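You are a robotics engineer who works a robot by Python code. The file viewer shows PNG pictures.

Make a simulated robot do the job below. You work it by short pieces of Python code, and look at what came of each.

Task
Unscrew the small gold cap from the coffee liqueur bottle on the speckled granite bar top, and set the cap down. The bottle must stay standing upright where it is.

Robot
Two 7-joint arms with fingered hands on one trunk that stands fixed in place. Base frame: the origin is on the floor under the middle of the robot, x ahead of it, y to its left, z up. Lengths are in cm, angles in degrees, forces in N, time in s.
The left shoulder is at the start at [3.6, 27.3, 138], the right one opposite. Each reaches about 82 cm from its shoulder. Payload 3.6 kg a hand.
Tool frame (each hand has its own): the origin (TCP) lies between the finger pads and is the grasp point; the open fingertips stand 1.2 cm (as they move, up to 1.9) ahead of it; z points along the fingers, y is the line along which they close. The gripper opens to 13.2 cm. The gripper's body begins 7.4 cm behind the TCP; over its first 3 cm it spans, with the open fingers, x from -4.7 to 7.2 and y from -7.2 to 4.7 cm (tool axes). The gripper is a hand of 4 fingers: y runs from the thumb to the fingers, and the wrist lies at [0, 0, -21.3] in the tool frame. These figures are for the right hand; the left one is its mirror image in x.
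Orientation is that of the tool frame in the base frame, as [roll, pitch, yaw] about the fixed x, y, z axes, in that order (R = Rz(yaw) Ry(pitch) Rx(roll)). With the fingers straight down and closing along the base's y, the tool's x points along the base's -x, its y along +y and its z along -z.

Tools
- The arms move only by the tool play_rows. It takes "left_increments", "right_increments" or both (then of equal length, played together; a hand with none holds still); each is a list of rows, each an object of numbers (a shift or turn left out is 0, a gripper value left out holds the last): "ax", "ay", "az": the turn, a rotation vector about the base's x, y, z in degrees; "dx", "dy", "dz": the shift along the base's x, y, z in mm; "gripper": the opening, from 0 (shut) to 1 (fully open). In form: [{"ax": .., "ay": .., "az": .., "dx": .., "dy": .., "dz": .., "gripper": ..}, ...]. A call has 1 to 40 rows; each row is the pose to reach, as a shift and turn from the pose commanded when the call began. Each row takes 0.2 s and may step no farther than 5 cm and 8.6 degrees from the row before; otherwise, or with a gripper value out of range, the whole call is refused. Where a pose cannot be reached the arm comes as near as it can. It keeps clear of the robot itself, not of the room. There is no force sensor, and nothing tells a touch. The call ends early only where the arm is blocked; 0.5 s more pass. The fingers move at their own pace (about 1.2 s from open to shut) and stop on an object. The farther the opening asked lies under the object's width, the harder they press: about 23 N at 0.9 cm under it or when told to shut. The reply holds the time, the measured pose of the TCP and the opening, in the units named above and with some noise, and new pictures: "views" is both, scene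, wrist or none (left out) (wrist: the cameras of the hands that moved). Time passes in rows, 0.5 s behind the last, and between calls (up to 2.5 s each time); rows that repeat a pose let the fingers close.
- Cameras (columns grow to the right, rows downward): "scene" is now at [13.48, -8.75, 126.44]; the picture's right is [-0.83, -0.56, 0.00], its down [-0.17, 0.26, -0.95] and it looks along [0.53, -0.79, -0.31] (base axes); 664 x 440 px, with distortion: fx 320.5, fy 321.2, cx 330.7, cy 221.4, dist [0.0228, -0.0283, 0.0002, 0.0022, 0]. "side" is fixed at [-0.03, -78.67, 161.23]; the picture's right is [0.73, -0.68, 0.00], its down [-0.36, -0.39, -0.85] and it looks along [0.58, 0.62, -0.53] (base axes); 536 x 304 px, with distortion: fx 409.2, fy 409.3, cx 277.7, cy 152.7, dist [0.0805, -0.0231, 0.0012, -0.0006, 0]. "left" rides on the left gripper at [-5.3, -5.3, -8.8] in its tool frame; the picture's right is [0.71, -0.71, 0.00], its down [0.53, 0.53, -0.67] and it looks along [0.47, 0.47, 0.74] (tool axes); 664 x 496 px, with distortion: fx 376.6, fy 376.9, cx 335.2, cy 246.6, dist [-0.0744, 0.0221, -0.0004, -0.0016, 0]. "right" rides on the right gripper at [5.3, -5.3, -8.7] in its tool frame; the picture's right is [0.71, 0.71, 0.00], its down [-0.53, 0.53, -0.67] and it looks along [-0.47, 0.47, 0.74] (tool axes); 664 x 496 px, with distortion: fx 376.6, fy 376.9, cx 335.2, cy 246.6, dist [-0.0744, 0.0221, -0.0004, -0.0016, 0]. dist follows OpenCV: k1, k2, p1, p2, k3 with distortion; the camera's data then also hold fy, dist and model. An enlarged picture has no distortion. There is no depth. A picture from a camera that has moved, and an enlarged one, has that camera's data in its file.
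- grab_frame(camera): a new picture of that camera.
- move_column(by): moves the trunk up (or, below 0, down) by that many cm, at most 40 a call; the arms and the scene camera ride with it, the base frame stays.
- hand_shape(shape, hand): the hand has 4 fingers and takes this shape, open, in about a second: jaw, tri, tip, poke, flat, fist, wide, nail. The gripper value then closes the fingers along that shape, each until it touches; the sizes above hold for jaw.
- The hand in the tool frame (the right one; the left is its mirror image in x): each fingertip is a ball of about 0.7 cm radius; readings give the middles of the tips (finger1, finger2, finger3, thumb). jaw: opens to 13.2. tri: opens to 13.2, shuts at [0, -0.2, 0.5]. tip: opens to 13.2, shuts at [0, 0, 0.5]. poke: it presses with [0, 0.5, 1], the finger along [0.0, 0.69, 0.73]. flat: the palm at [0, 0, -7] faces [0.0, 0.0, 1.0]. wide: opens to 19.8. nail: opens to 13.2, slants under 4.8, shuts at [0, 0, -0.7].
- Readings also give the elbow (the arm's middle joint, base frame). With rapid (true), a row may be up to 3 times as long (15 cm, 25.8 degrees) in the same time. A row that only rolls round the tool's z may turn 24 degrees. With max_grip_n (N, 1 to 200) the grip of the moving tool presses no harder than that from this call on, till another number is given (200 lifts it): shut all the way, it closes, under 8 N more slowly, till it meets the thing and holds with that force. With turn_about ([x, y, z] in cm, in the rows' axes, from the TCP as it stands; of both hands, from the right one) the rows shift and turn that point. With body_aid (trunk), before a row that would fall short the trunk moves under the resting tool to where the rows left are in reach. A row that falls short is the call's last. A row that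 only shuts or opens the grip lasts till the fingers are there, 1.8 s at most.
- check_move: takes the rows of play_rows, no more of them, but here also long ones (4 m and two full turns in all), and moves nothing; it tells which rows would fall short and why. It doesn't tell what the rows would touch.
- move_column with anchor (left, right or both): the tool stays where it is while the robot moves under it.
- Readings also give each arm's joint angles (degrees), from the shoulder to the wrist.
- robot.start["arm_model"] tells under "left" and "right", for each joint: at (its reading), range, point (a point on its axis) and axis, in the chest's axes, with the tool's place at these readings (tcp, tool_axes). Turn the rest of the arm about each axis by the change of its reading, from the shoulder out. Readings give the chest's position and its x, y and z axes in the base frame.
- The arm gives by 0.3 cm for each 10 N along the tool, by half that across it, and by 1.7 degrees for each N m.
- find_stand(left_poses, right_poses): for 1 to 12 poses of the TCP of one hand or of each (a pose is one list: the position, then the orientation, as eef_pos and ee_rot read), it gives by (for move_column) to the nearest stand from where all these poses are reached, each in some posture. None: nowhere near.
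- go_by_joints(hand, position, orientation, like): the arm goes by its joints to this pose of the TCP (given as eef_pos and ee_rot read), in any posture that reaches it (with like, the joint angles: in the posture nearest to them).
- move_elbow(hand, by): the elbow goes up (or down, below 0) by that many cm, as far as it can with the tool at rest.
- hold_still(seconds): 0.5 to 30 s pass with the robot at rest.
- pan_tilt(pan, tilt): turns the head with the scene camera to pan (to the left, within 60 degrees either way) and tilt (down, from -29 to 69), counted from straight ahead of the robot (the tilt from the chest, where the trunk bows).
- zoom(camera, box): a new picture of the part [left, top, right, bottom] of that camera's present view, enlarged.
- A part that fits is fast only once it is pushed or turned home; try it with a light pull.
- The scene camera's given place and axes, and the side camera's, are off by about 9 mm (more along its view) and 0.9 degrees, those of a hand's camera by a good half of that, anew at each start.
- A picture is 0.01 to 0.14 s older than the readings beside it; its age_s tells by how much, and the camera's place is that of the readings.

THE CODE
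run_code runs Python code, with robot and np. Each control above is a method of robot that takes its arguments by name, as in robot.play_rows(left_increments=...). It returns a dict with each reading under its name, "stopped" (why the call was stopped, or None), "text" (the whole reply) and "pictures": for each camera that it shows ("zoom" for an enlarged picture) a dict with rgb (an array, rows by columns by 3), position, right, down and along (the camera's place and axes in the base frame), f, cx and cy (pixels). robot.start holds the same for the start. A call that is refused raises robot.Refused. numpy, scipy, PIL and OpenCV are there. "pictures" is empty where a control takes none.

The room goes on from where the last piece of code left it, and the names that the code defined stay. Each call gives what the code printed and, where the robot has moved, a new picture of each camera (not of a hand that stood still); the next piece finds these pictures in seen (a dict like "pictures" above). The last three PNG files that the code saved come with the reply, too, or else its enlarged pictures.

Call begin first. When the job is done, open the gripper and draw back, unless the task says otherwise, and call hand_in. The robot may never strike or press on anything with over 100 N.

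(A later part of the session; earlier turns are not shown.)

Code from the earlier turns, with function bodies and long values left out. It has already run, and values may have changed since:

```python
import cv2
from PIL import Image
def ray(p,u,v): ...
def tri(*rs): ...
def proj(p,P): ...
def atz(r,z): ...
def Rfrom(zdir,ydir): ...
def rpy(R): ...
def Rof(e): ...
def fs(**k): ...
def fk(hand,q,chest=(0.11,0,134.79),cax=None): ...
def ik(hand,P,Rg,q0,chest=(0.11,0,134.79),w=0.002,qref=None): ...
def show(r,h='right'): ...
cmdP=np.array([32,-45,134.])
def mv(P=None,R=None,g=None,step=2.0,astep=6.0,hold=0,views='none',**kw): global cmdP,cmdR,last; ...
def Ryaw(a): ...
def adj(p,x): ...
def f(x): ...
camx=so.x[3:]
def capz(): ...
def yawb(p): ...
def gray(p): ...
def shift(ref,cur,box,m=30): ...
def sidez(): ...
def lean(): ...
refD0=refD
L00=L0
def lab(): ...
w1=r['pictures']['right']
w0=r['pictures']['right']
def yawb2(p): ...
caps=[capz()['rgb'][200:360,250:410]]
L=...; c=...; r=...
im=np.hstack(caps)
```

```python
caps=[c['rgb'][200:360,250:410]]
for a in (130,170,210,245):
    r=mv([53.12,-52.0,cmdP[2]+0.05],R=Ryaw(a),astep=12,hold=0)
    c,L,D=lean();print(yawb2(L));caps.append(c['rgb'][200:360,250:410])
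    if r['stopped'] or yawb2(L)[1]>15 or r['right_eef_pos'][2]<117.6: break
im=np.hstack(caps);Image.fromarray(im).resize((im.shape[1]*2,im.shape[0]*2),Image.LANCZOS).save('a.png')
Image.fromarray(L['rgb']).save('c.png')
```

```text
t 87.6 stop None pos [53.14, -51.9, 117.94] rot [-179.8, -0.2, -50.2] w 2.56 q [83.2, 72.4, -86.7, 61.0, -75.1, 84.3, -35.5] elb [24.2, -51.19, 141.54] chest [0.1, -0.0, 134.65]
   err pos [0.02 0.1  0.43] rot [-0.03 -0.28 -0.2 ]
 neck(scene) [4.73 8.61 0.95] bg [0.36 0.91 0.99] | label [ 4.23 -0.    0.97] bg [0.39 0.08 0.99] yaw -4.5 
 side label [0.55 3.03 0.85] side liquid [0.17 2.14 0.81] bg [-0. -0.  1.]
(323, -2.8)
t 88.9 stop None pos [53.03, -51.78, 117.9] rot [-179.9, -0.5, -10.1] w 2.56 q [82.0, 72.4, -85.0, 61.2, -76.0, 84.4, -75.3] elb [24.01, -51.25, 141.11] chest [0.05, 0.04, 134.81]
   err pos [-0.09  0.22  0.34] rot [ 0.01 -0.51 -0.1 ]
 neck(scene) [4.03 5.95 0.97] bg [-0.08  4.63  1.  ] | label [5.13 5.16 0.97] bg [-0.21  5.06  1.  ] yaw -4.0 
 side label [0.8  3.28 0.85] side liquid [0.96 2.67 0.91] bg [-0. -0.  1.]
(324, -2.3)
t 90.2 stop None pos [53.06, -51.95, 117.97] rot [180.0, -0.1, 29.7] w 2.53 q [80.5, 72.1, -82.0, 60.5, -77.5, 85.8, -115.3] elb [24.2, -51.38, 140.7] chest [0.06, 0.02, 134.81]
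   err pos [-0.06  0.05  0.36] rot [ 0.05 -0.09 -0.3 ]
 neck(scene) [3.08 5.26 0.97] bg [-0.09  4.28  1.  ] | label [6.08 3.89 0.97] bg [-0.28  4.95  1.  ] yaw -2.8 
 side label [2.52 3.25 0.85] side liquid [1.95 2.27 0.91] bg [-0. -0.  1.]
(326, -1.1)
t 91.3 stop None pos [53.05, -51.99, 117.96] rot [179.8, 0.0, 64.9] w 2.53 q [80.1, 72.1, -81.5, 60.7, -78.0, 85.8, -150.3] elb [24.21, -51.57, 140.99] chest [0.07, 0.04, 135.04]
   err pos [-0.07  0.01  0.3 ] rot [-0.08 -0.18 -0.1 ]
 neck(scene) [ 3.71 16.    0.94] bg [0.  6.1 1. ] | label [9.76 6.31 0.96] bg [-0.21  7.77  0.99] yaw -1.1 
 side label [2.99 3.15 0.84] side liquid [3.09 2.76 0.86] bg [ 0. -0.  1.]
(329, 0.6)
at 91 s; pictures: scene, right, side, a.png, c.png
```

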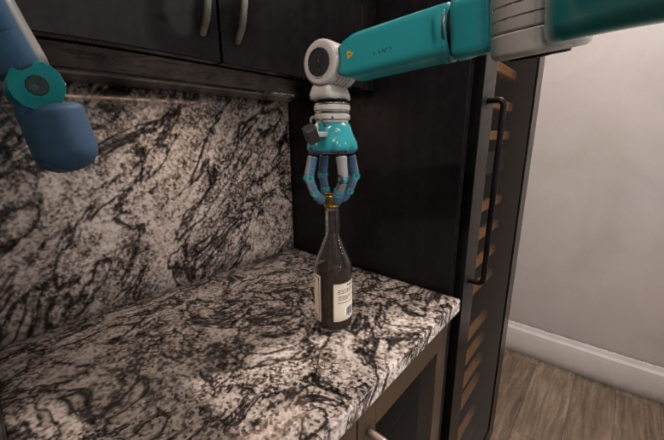

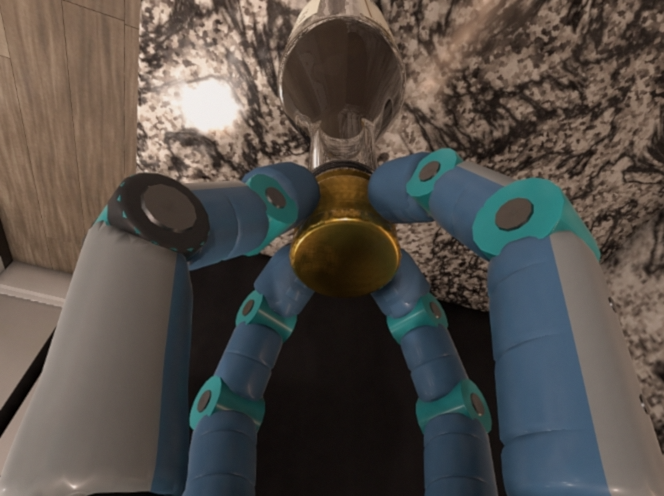

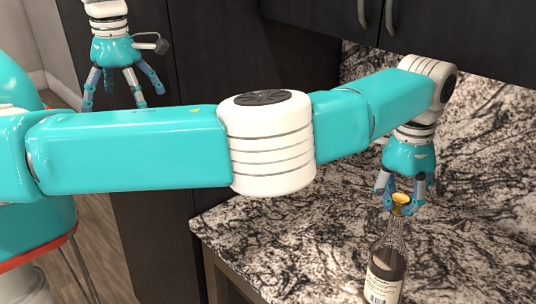

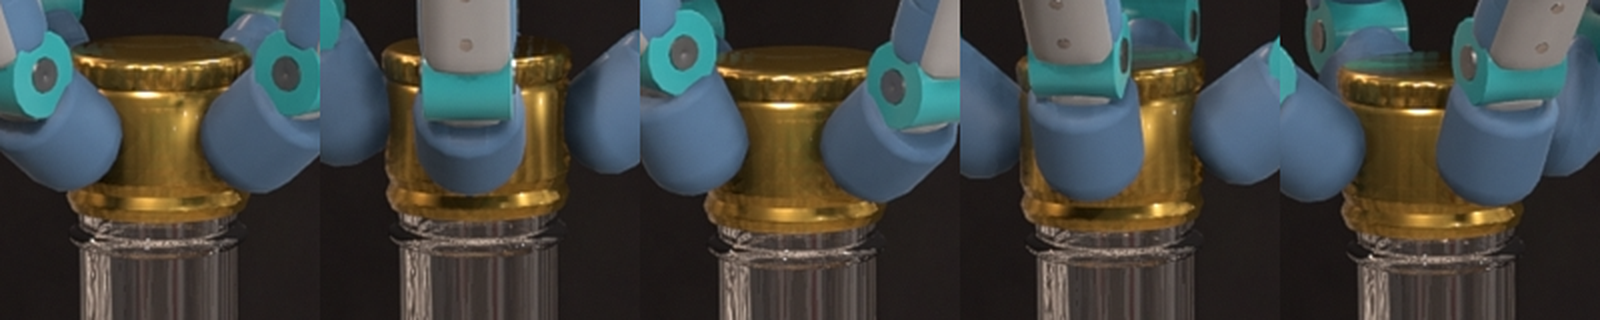

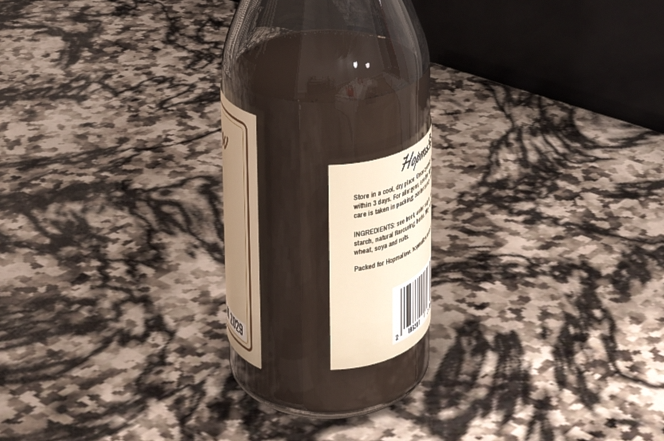

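```python
caps=[c['rgb'][200:360,250:410]]
for zc in (118.0,118.3):
    r=mv([53.08,-51.98,zc],step=0.3,hold=1)
    c,L,D=lean();caps.append(c['rgb'][200:360,250:410])
im=np.hstack(caps);Image.fromarray(im).resize((im.shape[1]*3,im.shape[0]*3),Image.LANCZOS).save('a.png')
```

```text
t 92.4 stop None pos [53.02, -51.98, 118.01] rot [179.9, 0.1, 64.9] w 2.51 q [80.2, 72.3, -81.5, 61.1, -78.0, 85.9, -150.1] elb [23.81, -51.56, 140.73] chest [0.14, 0.03, 134.83]
   err pos [-0.06  0.    0.01] rot [-0.13 -0.05 -0.1 ]
 neck(scene) [ 4.64 12.29  0.94] bg [0.07 5.06 1.  ] | label [10.02  6.    0.96] bg [0.2  7.31 0.99] yaw -1.1 
 side label [2.82 3.15 0.84] side liquid [3.06 2.8  0.92] bg [-0. -0.  1.]
t 93.3 stop None pos [53.1, -51.97, 118.29] rot [179.9, 0.1, 64.9] w 2.51 q [80.5, 72.3, -81.4, 61.0, -78.1, 86.3, -150.1] elb [23.85, -51.65, 141.01] chest [0.15, 0.01, 134.83]
   err pos [ 0.02  0.01 -0.01] rot [-0.13 -0.05 -0.1 ]
 neck(scene) [4.06 7.48 0.96] bg [-0.05  4.91  1.  ] | label [9.43 6.   0.96] bg [0.03 7.23 0.99] yaw -1.1 
 side label [3.06 3.07 0.84] side liquid [3.1  2.72 0.92] bg [-0. -0.  1.]
at 93 s; pictures: scene, right, side, a.png
```

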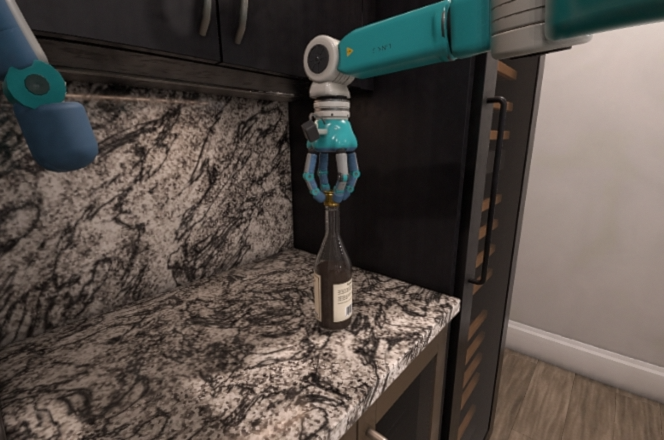

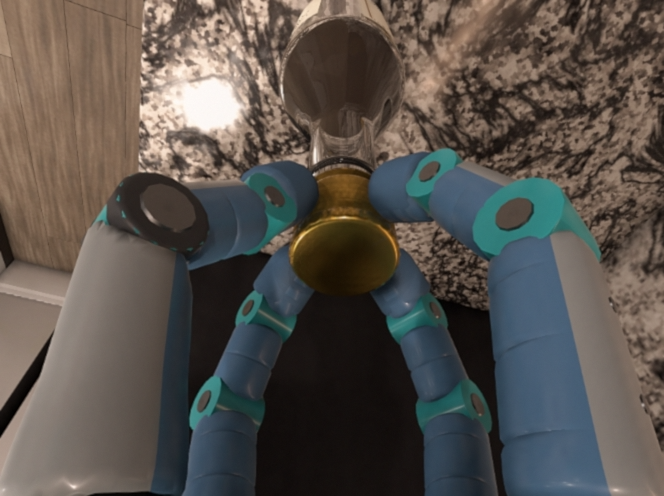

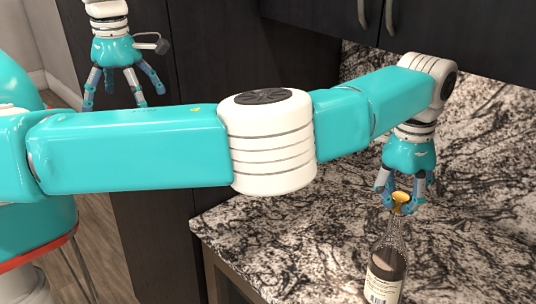

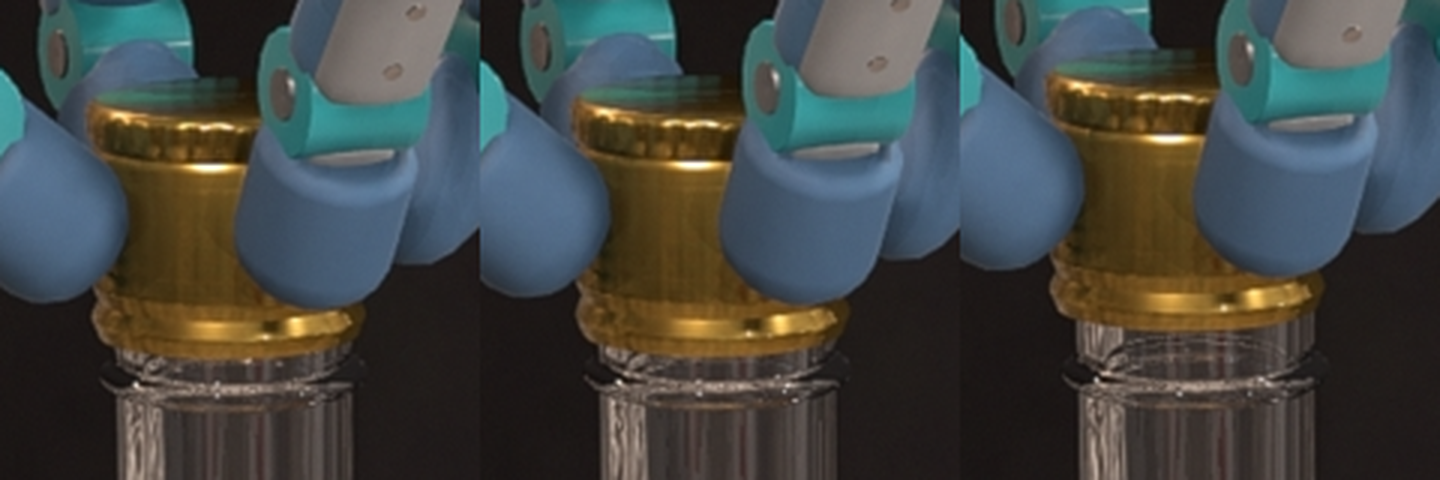

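```python
r=mv([53.08,-51.98,119.5],step=0.3,hold=0)
c,L,D=lean()
r=mv([53.08,-51.98,121.8],step=0.4,hold=1,views='wrist')
c,L,D=lean()
```

```text
t 94.8 stop None pos [53.06, -51.84, 119.47] rot [179.9, 0.1, 64.9] w 2.51 q [81.7, 72.5, -81.0, 60.8, -78.1, 87.8, -150.1] elb [23.98, -51.34, 141.22] chest [0.15, 0.02, 134.83]
   err pos [-0.02  0.14 -0.03] rot [-0.13 -0.05 -0.1 ]
 neck(scene) [1.91 8.08 0.96] bg [0.12 4.95 1.  ] | label [8.36 5.99 0.96] bg [0.26 7.28 0.99] yaw -1.7 
 side label [3.37 1.88 0.83] side liquid [2.88 1.59 0.93] bg [-0. -0.  1.]
t 96.7 stop None pos [53.06, -51.89, 121.73] rot [179.9, 0.1, 64.9] w 2.51 q [83.8, 72.8, -80.5, 59.9, -78.1, 90.5, -150.6] elb [23.8, -50.95, 141.95] chest [0.15, 0.03, 134.83]
   err pos [-0.02  0.09 -0.07] rot [-0.13 -0.05 -0.1 ]
 neck(scene) [ 3.03 13.51  0.96] bg [0.18 5.02 1.  ] | label [8.73 5.99 0.96] bg [0.35 7.3  0.99] yaw -1.7 
 side label [2.77 2.06 0.84] side liquid [2.73 1.77 0.93] bg [-0. -0.  1.]
at 97 s; pictures: scene, right, side, 300_zoom.png, 301_zoom.png, 302_zoom.png
```

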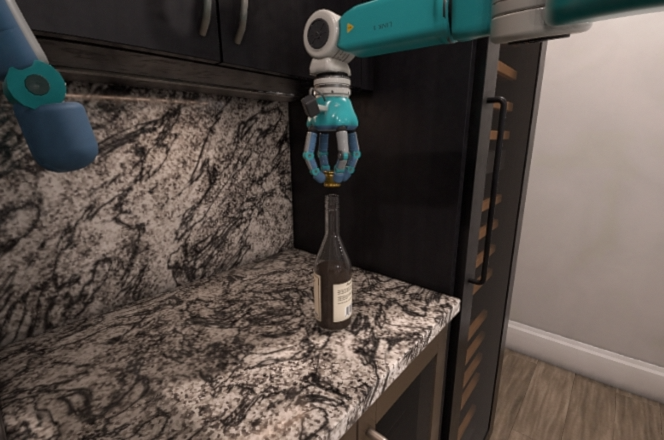

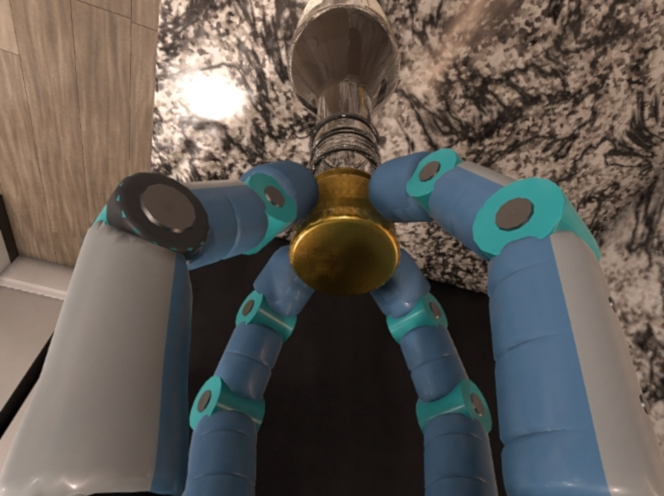

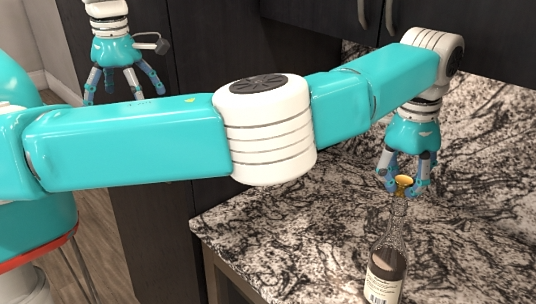

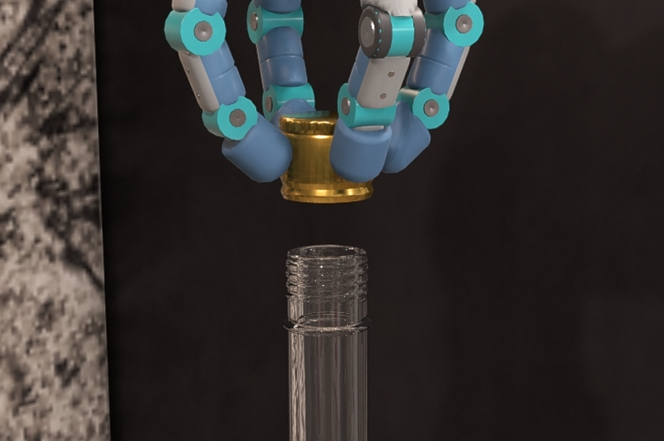

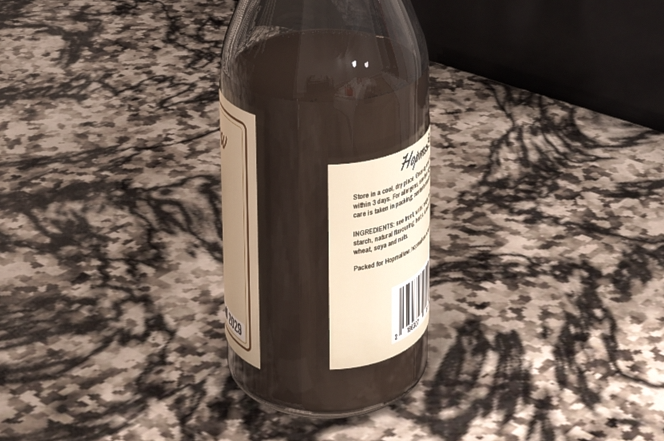

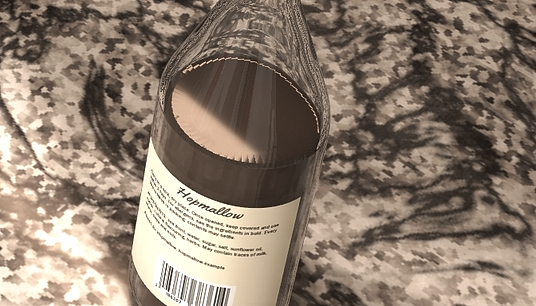

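```python
print(robot.check_move(right_increments=[{'dx':-50,'dy':40,'dz':5},{'dx':-50,'dy':190,'dz':-20},{'dx':-40,'dy':190,'dz':-200},{'dx':-40,'dy':190,'dz':-320}])['text'])
r=mv([48,-48,122.3],step=1.5,max_grip_n=12)
r=mv([48,-33,120],step=2)
r=mv([49,-33,108],step=2,hold=1,views='wrist');wa=r['pictures']['right']
```

```text
every row is in reach
right fingertips at the last pose, as now bent (base frame): [[49.9, -31.2, 89.3], [50.8, -33.8, 89.3], [48.3, -34.7, 89.3], [47.4, -32.2, 89.3]]
t 98.2 stop None pos [48.0, -47.77, 122.31] rot [-179.9, -0.1, 64.8] w 2.55 q [83.3, 82.5, -79.0, 83.2, -76.8, 89.1, -136.9] elb [19.38, -53.98, 143.41] chest [0.13, 0.04, 134.83]
   err pos [0.   0.23 0.01] rot [ 0.13  0.05 -0.2 ]
t 100.4 stop None pos [47.94, -33.02, 119.86] rot [-179.8, -0.1, 64.8] w 2.52 q [87.3, 71.1, -80.8, 96.2, -78.0, 85.5, -112.5] elb [24.86, -50.3, 142.82] chest [0.11, -0.13, 134.63]
   err pos [-0.06 -0.02 -0.14] rot [ 0.18  0.14 -0.2 ]
t 102.5 stop None pos [49.01, -32.92, 107.91] rot [-179.8, -0.1, 64.8] w 2.52 q [76.5, 64.7, -85.6, 92.3, -86.5, 72.8, -112.6] elb [26.52, -49.73, 137.68] chest [0.14, 0.16, 134.85]
   err pos [ 0.01  0.08 -0.09] rot [ 0.18  0.14 -0.2 ]
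at 103 s; pictures: scene, right, side
```

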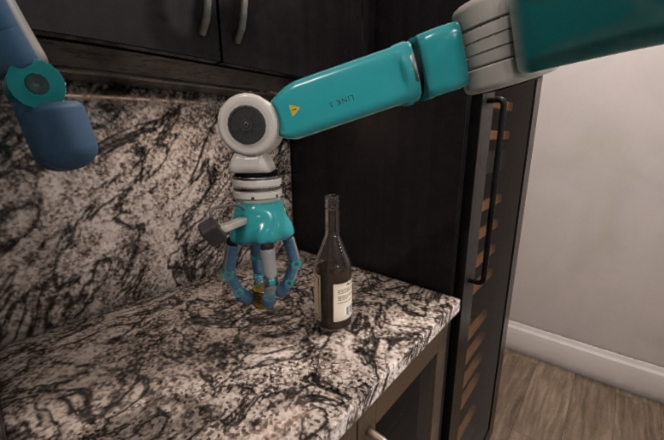

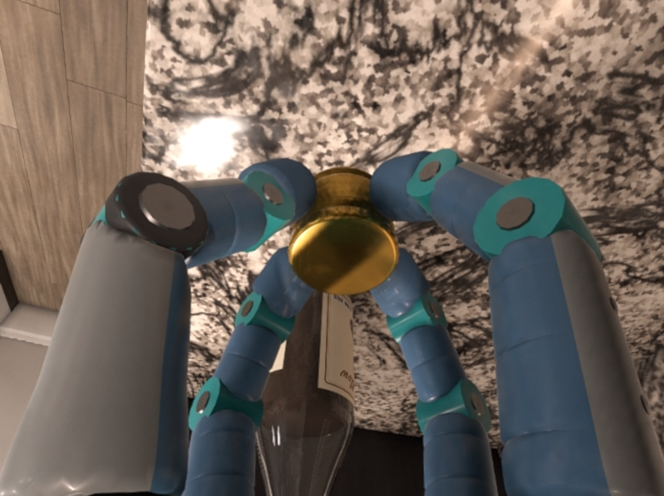

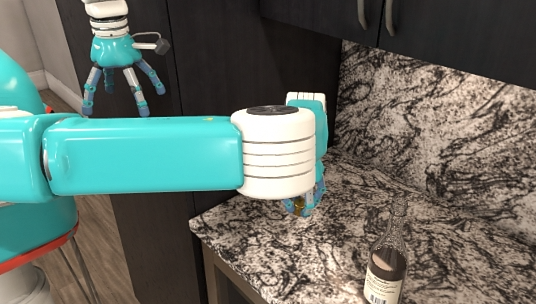

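```python
r=mv([49,-33,98],step=2,hold=1,views='wrist');wb=r['pictures']['right']
def planez(wa,wb):
    sift=cv2.SIFT_create(4000);m=np.zeros(wa['rgb'].shape[:2],np.uint8);m[:140,170:640]=255
    k1,d1=sift.detectAndCompute(gray(wa).astype(np.uint8),m);k2,d2=sift.detectAndCompute(gray(wb).astype(np.uint8),m)
    ms=[a for a,b in cv2.BFMatcher().knnMatch(d1,d2,k=2) if a.distance<0.75*b.distance]
    out=[]
    for a in ms:
        P,e=tri(ray(adj(wa,camx),*k1[a.queryIdx].pt),ray(adj(wb,camx),*k2[a.trainIdx].pt))
        if e[0]<0.3 and 80<P[2]<96: out.append(P)
    out=np.array(out);return len(out),np.percentile(out[:,2],[15,50,85])
print(planez(wa,wb))
r=mv([49,-33,95],step=1,hold=1,views='wrist');wc=r['pictures']['right']
print(planez(wb,wc),planez(wa,wc))
r=robot.pan_tilt(pan=-38,tilt=35);pc=r['pictures']['scene'];u,v=proj(pc,[49,-33,92]);print(u,v)
box=[int(u-60),int(v-40),int(u+60),int(v+40)]
zz_=robot.zoom(camera='scene',box=box)
```

```text
t 104.2 stop None pos [49.03, -33.11, 97.95] rot [180.0, 0.1, 65.0] w 2.55 q [67.7, 57.6, -88.3, 84.8, -93.1, 63.9, -113.2] elb [27.45, -47.99, 132.13] chest [0.14, 0.15, 134.85]
   err pos [ 0.03 -0.11 -0.05] rot [-0.09  0.04 -0.  ]
(95, array([92.16, 92.66, 93.75]))
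t 105.5 stop None pos [48.99, -32.96, 95.0] rot [180.0, 0.1, 65.0] w 2.54 q [65.1, 54.8, -89.0, 81.2, -94.5, 61.3, -114.0] elb [27.92, -47.47, 130.62] chest [0.14, 0.15, 134.85]
   err pos [-0.01  0.04  0.  ] rot [-0.09  0.04 -0.  ]
(40, array([92.94, 93.14, 93.84])) (16, array([92.35, 92.73, 93.81]))
334.1038234304543 228.17021786506365
at 107 s; pictures: scene, right, side, 312_zoom.png
```

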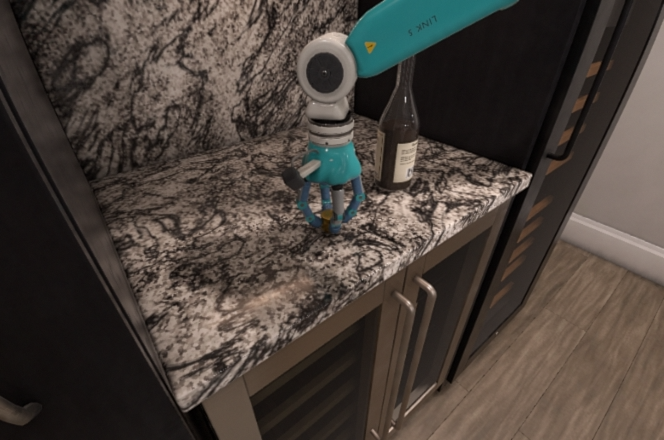

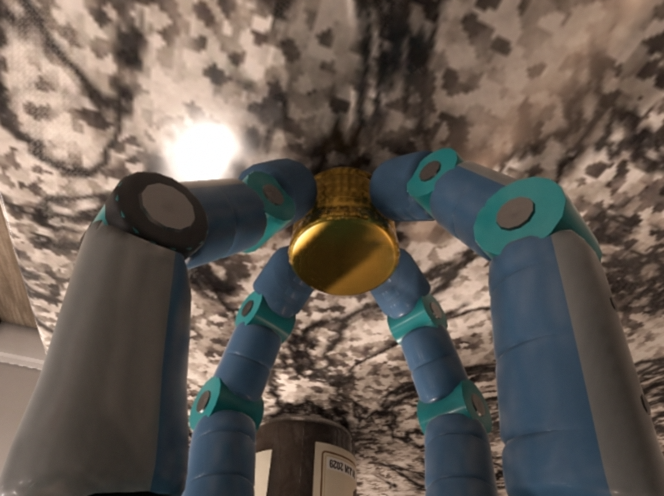

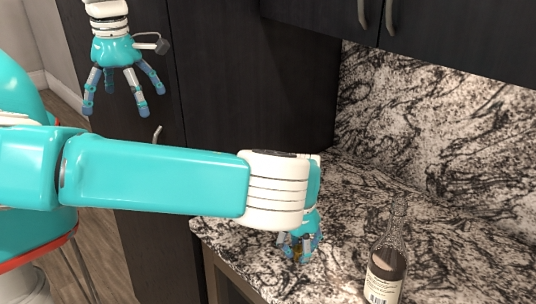

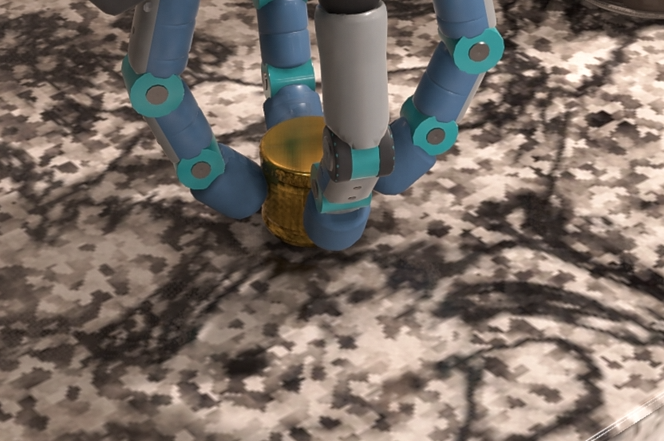

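```python
zc=95.0
for i in range(14):
    zc-=0.2
    r=mv([49,-33,zc],step=0.3,hold=0)
    if r['stopped'] or r['right_eef_pos'][2]-zc>0.17: break
zz_=robot.zoom(camera='scene',box=box)
```

```text
t 107.5 stop None pos [48.9, -32.91, 94.81] rot [180.0, 0.1, 65.0] w 2.53 q [65.0, 54.6, -89.0, 81.0, -94.6, 61.1, -114.0] elb [27.81, -47.08, 130.57] chest [0.16, 0.15, 134.84]
   err pos [-0.1   0.09  0.01] rot [-0.09  0.04 -0.  ]
t 108.2 stop None pos [49.03, -33.14, 94.66] rot [180.0, 0.1, 65.0] w 2.53 q [64.8, 54.4, -89.1, 80.7, -94.6, 61.0, -114.2] elb [28.08, -46.83, 129.93] chest [0.15, 0.15, 134.84]
   err pos [ 0.03 -0.14  0.06] rot [-0.09  0.04 -0.  ]
t 108.8 stop None pos [48.94, -33.01, 94.36] rot [180.0, 0.1, 65.0] w 2.53 q [64.6, 54.2, -89.1, 80.2, -94.7, 60.8, -114.4] elb [28.01, -46.83, 129.77] chest [0.16, 0.15, 134.84]
   err pos [-0.06 -0.01 -0.04] rot [-0.09  0.04 -0.  ]
t 109.5 stop None pos [48.97, -33.15, 94.38] rot [180.0, 0.0, 65.0] w 2.51 q [64.5, 53.9, -89.1, 79.8, -94.6, 60.7, -114.6] elb [27.88, -46.83, 130.05] chest [0.12, 0.17, 134.85]
   err pos [-0.03 -0.15  0.18] rot [-0.  0. -0.]
at 110 s; pictures: scene, right, side, 318_zoom.png
```

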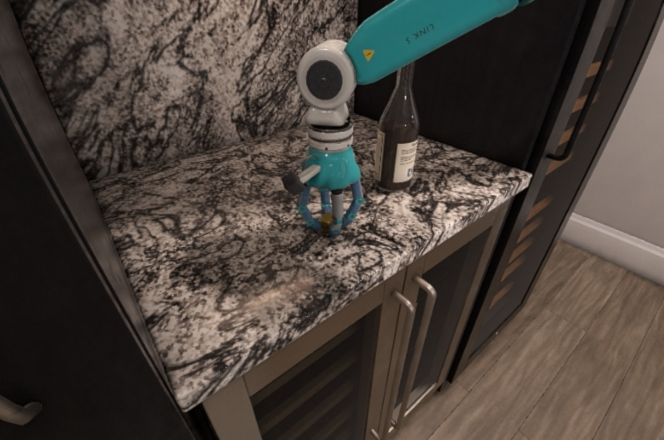

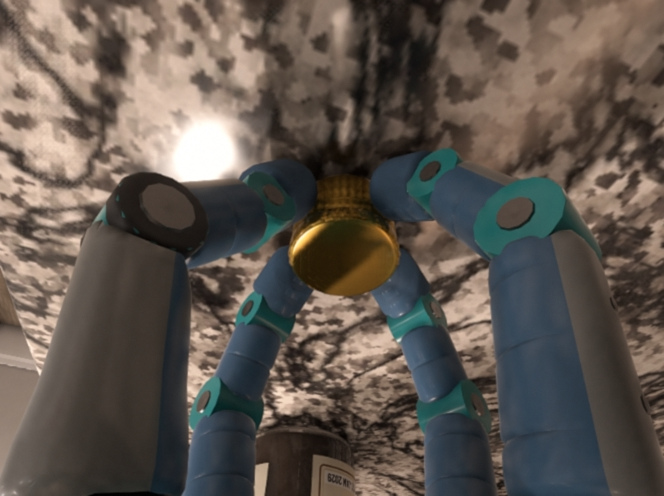

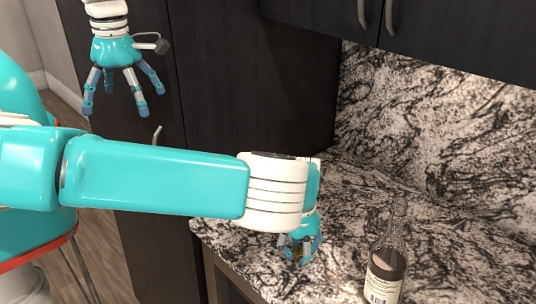

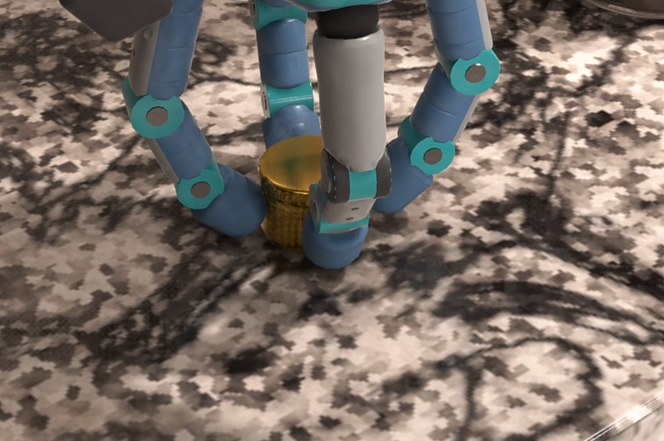

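```python
ims=[wc['rgb'][140:310,270:420],seen['right']['rgb'][140:310,270:420]]
for zc in (94.6,94.85):
    r=mv([49,-33,zc],step=0.3,hold=1,views='wrist');ims.append(r['pictures']['right']['rgb'][140:310,270:420])
im=np.hstack(ims);Image.fromarray(im).resize((im.shape[1]*3,im.shape[0]*3),Image.LANCZOS).save('a.png')
zz_=robot.zoom(camera='scene',box=box);Image.fromarray(zz_['pictures']['zoom']['rgb']).save('b.png')
```

```text
t 110.7 stop None pos [49.03, -33.04, 94.55] rot [180.0, 0.1, 65.0] w 2.56 q [64.8, 54.3, -89.0, 80.4, -94.5, 61.0, -114.4] elb [27.67, -47.48, 130.19] chest [0.16, 0.15, 134.84]
   err pos [ 0.03 -0.04 -0.05] rot [-0.09  0.04 -0.  ]
t 111.5 stop None pos [49.03, -33.1, 94.8] rot [180.0, 0.1, 65.0] w 2.56 q [65.0, 54.5, -88.9, 80.6, -94.4, 61.3, -114.4] elb [27.8, -47.24, 130.52] chest [0.16, 0.15, 134.84]
   err pos [ 0.03 -0.1  -0.05] rot [-0.09  0.04 -0.  ]
at 112 s; pictures: scene, right, side, a.png, b.png
```

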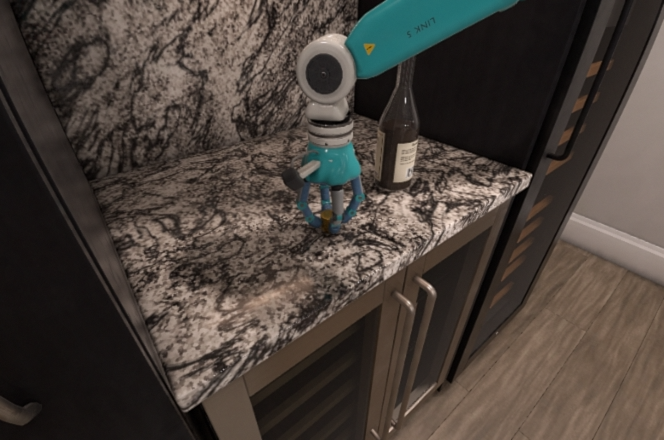

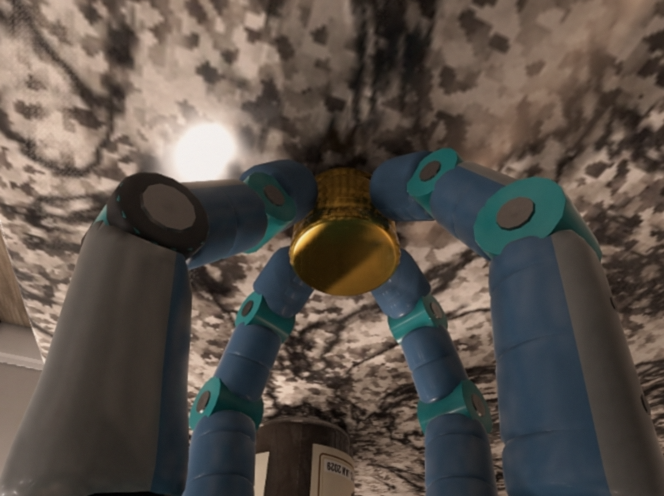

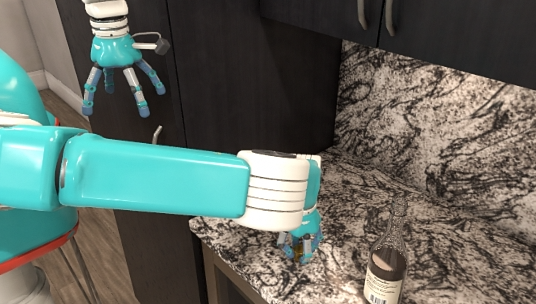

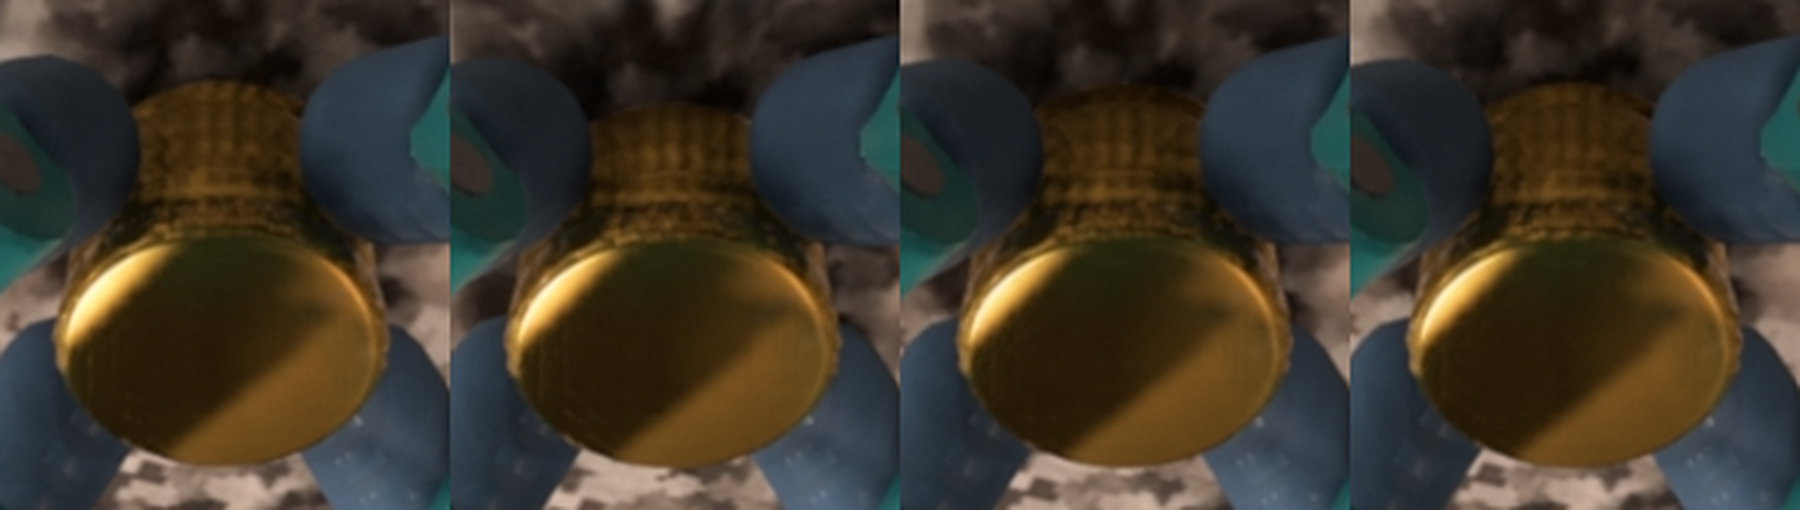

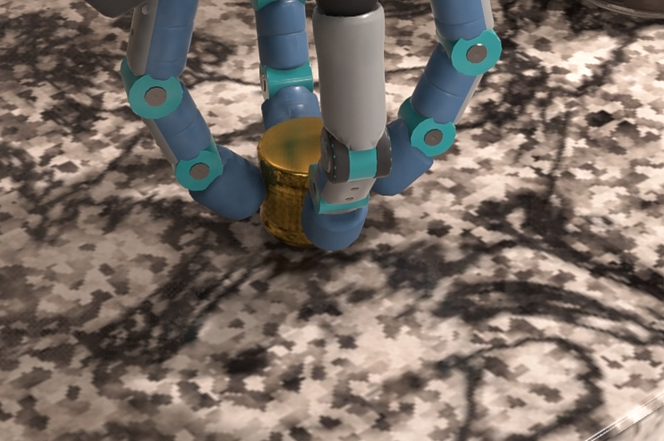

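```python
r=mv([49,-33,94.6],step=0.3,hold=1,max_grip_n=3)
rows=[{'gripper':g} for g in (0.16,0.2,0.23,0.26,0.3,0.35,0.42,0.45,0.45)]
r=robot.play_rows(right_increments=rows,views='none');show(r)
r=mv([49,-33,97],step=0.6)
r=mv([48,-33,104],step=1.5,hold=1,views='wrist')
zz_=robot.zoom(camera='scene',box=box)
```

```text
t 112.5 stop None pos [49.09, -32.92, 94.63] rot [180.0, 0.1, 65.0] w 2.56 q [64.8, 54.4, -89.0, 80.5, -94.6, 61.0, -114.3] elb [27.97, -47.05, 130.52] chest [0.16, 0.16, 134.84]
   err pos [0.09 0.08 0.03] rot [-0.09  0.04 -0.  ]
t 115.5 stop None pos [49.09, -32.92, 94.64] rot [180.0, 0.1, 65.0] w 5.94 q [64.8, 54.4, -89.0, 80.5, -94.6, 61.0, -114.3] elb [27.97, -47.05, 130.52] chest [0.15, 0.15, 134.84]
t 116.9 stop None pos [48.93, -32.9, 97.02] rot [180.0, 0.1, 65.0] w 5.96 q [66.6, 56.7, -88.3, 83.9, -93.9, 63.1, -113.2] elb [27.57, -47.47, 131.47] chest [0.15, 0.15, 134.84]
   err pos [-0.07  0.1   0.02] rot [-0.09  0.04 -0.  ]
t 118.3 stop None pos [48.13, -33.1, 104.0] rot [180.0, 0.0, 65.0] w 5.96 q [74.2, 64.0, -88.2, 93.2, -89.2, 68.5, -111.0] elb [26.42, -49.68, 135.94] chest [0.12, 0.05, 134.34]
   err pos [ 0.13 -0.1   0.  ] rot [-0.  0. -0.]
at 118 s; pictures: scene, right, side, 328_zoom.png
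```

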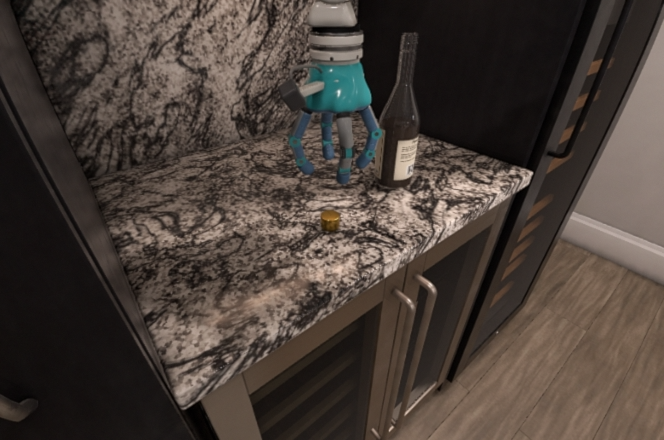

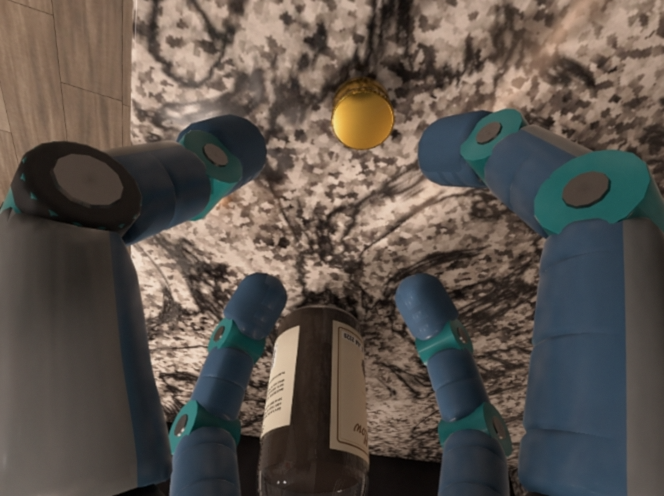

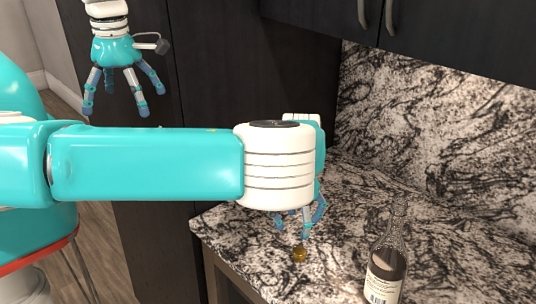

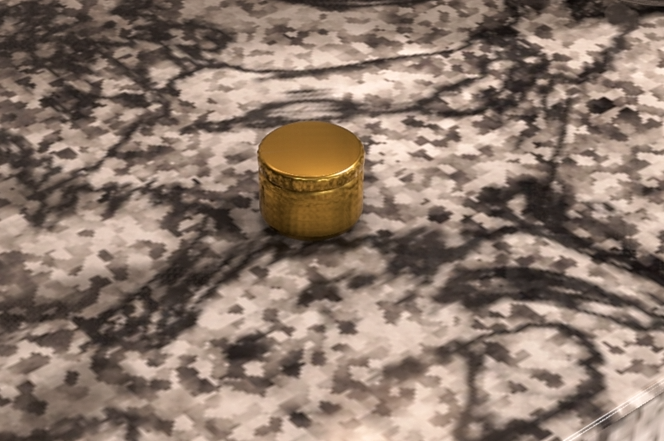

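```python
print(robot.check_move(right_increments=[{'dx':-60,'dy':0,'dz':140},{'dx':-150,'dy':-30,'dz':220}])['text'])
r=mv([42,-33,118],step=2)
r=mv([33,-36,126],step=2)
r=mv(g=1.0,max_grip_n=200)
r=robot.pan_tilt(pan=-48,tilt=14)
r=robot.hold_still(seconds=2)
L=lab();D=sidez()
print('side label shift px',shift(refD0,D,(175,180,290,250)),'f',D['f'],'scene label',shift(L00,L,(320,135,375,200)),'bg',shift(L00,L,(120,300,215,400)),yawb2(L))
F=robot.zoom(camera='scene',box=[190,170,430,400])['pictures']['zoom']
Image.fromarray(F['rgb']).save('a.png');Image.fromarray(np.hstack([refD0['rgb'],D['rgb']])).save('b.png')
```

```text
every row is in reach
right fingertips at the last pose, as now bent (base frame): [[34.5, -32.7, 125.5], [36.3, -37.5, 125.5], [31.5, -39.3, 125.5], [29.6, -34.4, 125.5]]
t 120.5 stop None pos [42.06, -33.12, 118.09] rot [180.0, 0.1, 65.0] w 5.96 q [84.1, 78.8, -80.9, 112.3, -80.4, 81.4, -104.9] elb [21.27, -53.26, 143.4] chest [0.09, -0.01, 135.01]
   err pos [ 0.06 -0.12  0.09] rot [-0.09  0.04 -0.  ]
t 122.4 stop None pos [32.93, -36.04, 126.08] rot [179.9, 0.0, 65.0] w 5.96 q [89.6, 97.2, -73.6, 127.9, -69.1, 89.4, -104.7] elb [12.27, -56.1, 146.76] chest [0.05, 0.0, 135.01]
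   err pos [-0.07 -0.04  0.08] rot [-0.04 -0.09 -0.  ]
t 123.5 stop None pos [32.94, -35.99, 126.1] rot [180.0, 0.1, 65.0] w 13.22 q [89.6, 97.1, -73.5, 127.9, -69.0, 89.5, -104.6] elb [12.2, -56.42, 146.99] chest [0.07, 0.0, 135.01]
   err pos [-0.06  0.01  0.1 ] rot [-0.09  0.04 -0.  ]
side label shift px [-9.45 -3.98  0.96] f 1808.6 scene label [-9.86 18.62  0.99] bg [-3.37 12.84  0.99] (325, -1.7)
at 127 s; pictures: scene, right, side, a.png, b.png
```

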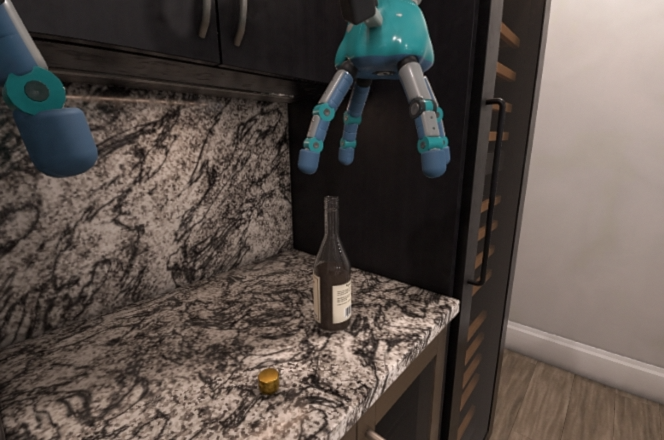

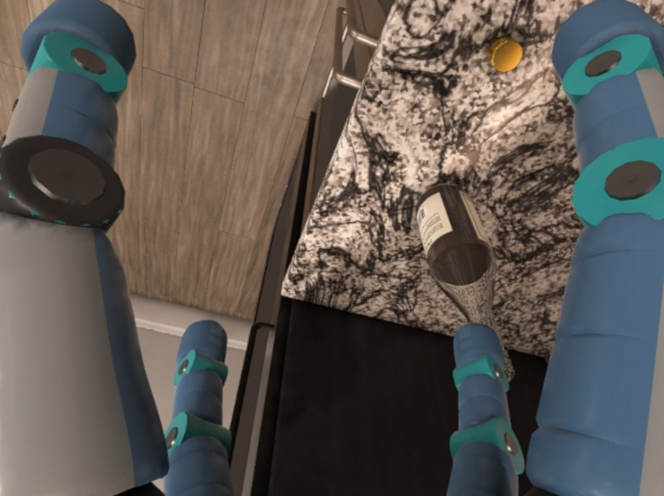

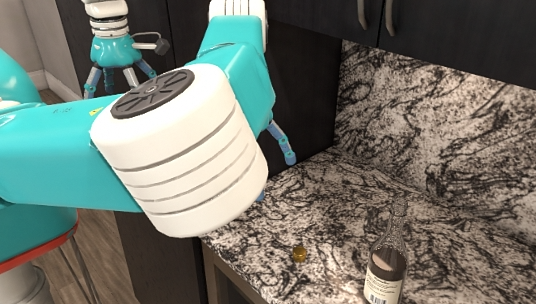

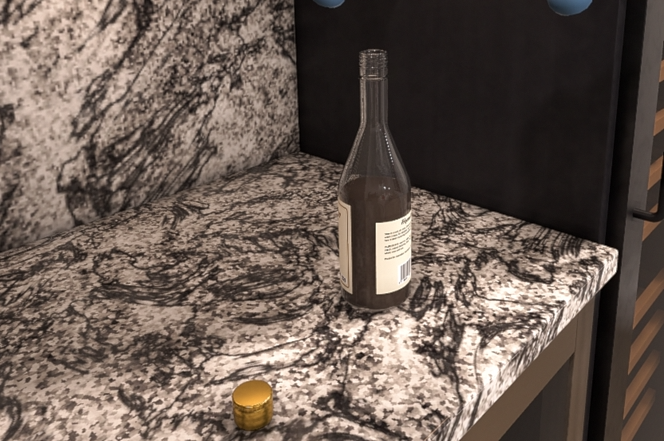

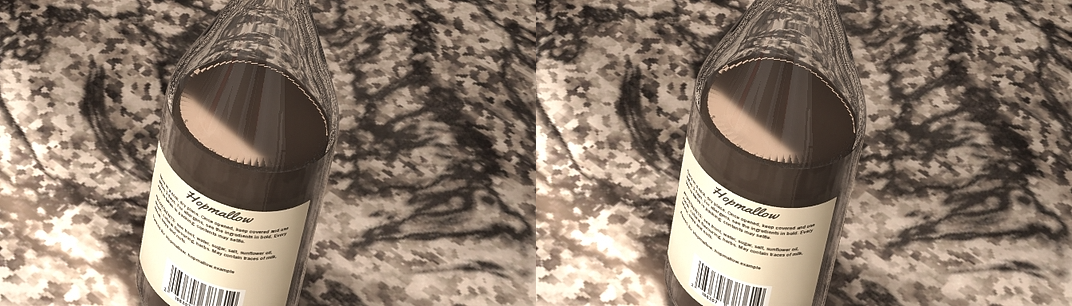

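Request:
hand_in()

```text
Handed in.
```

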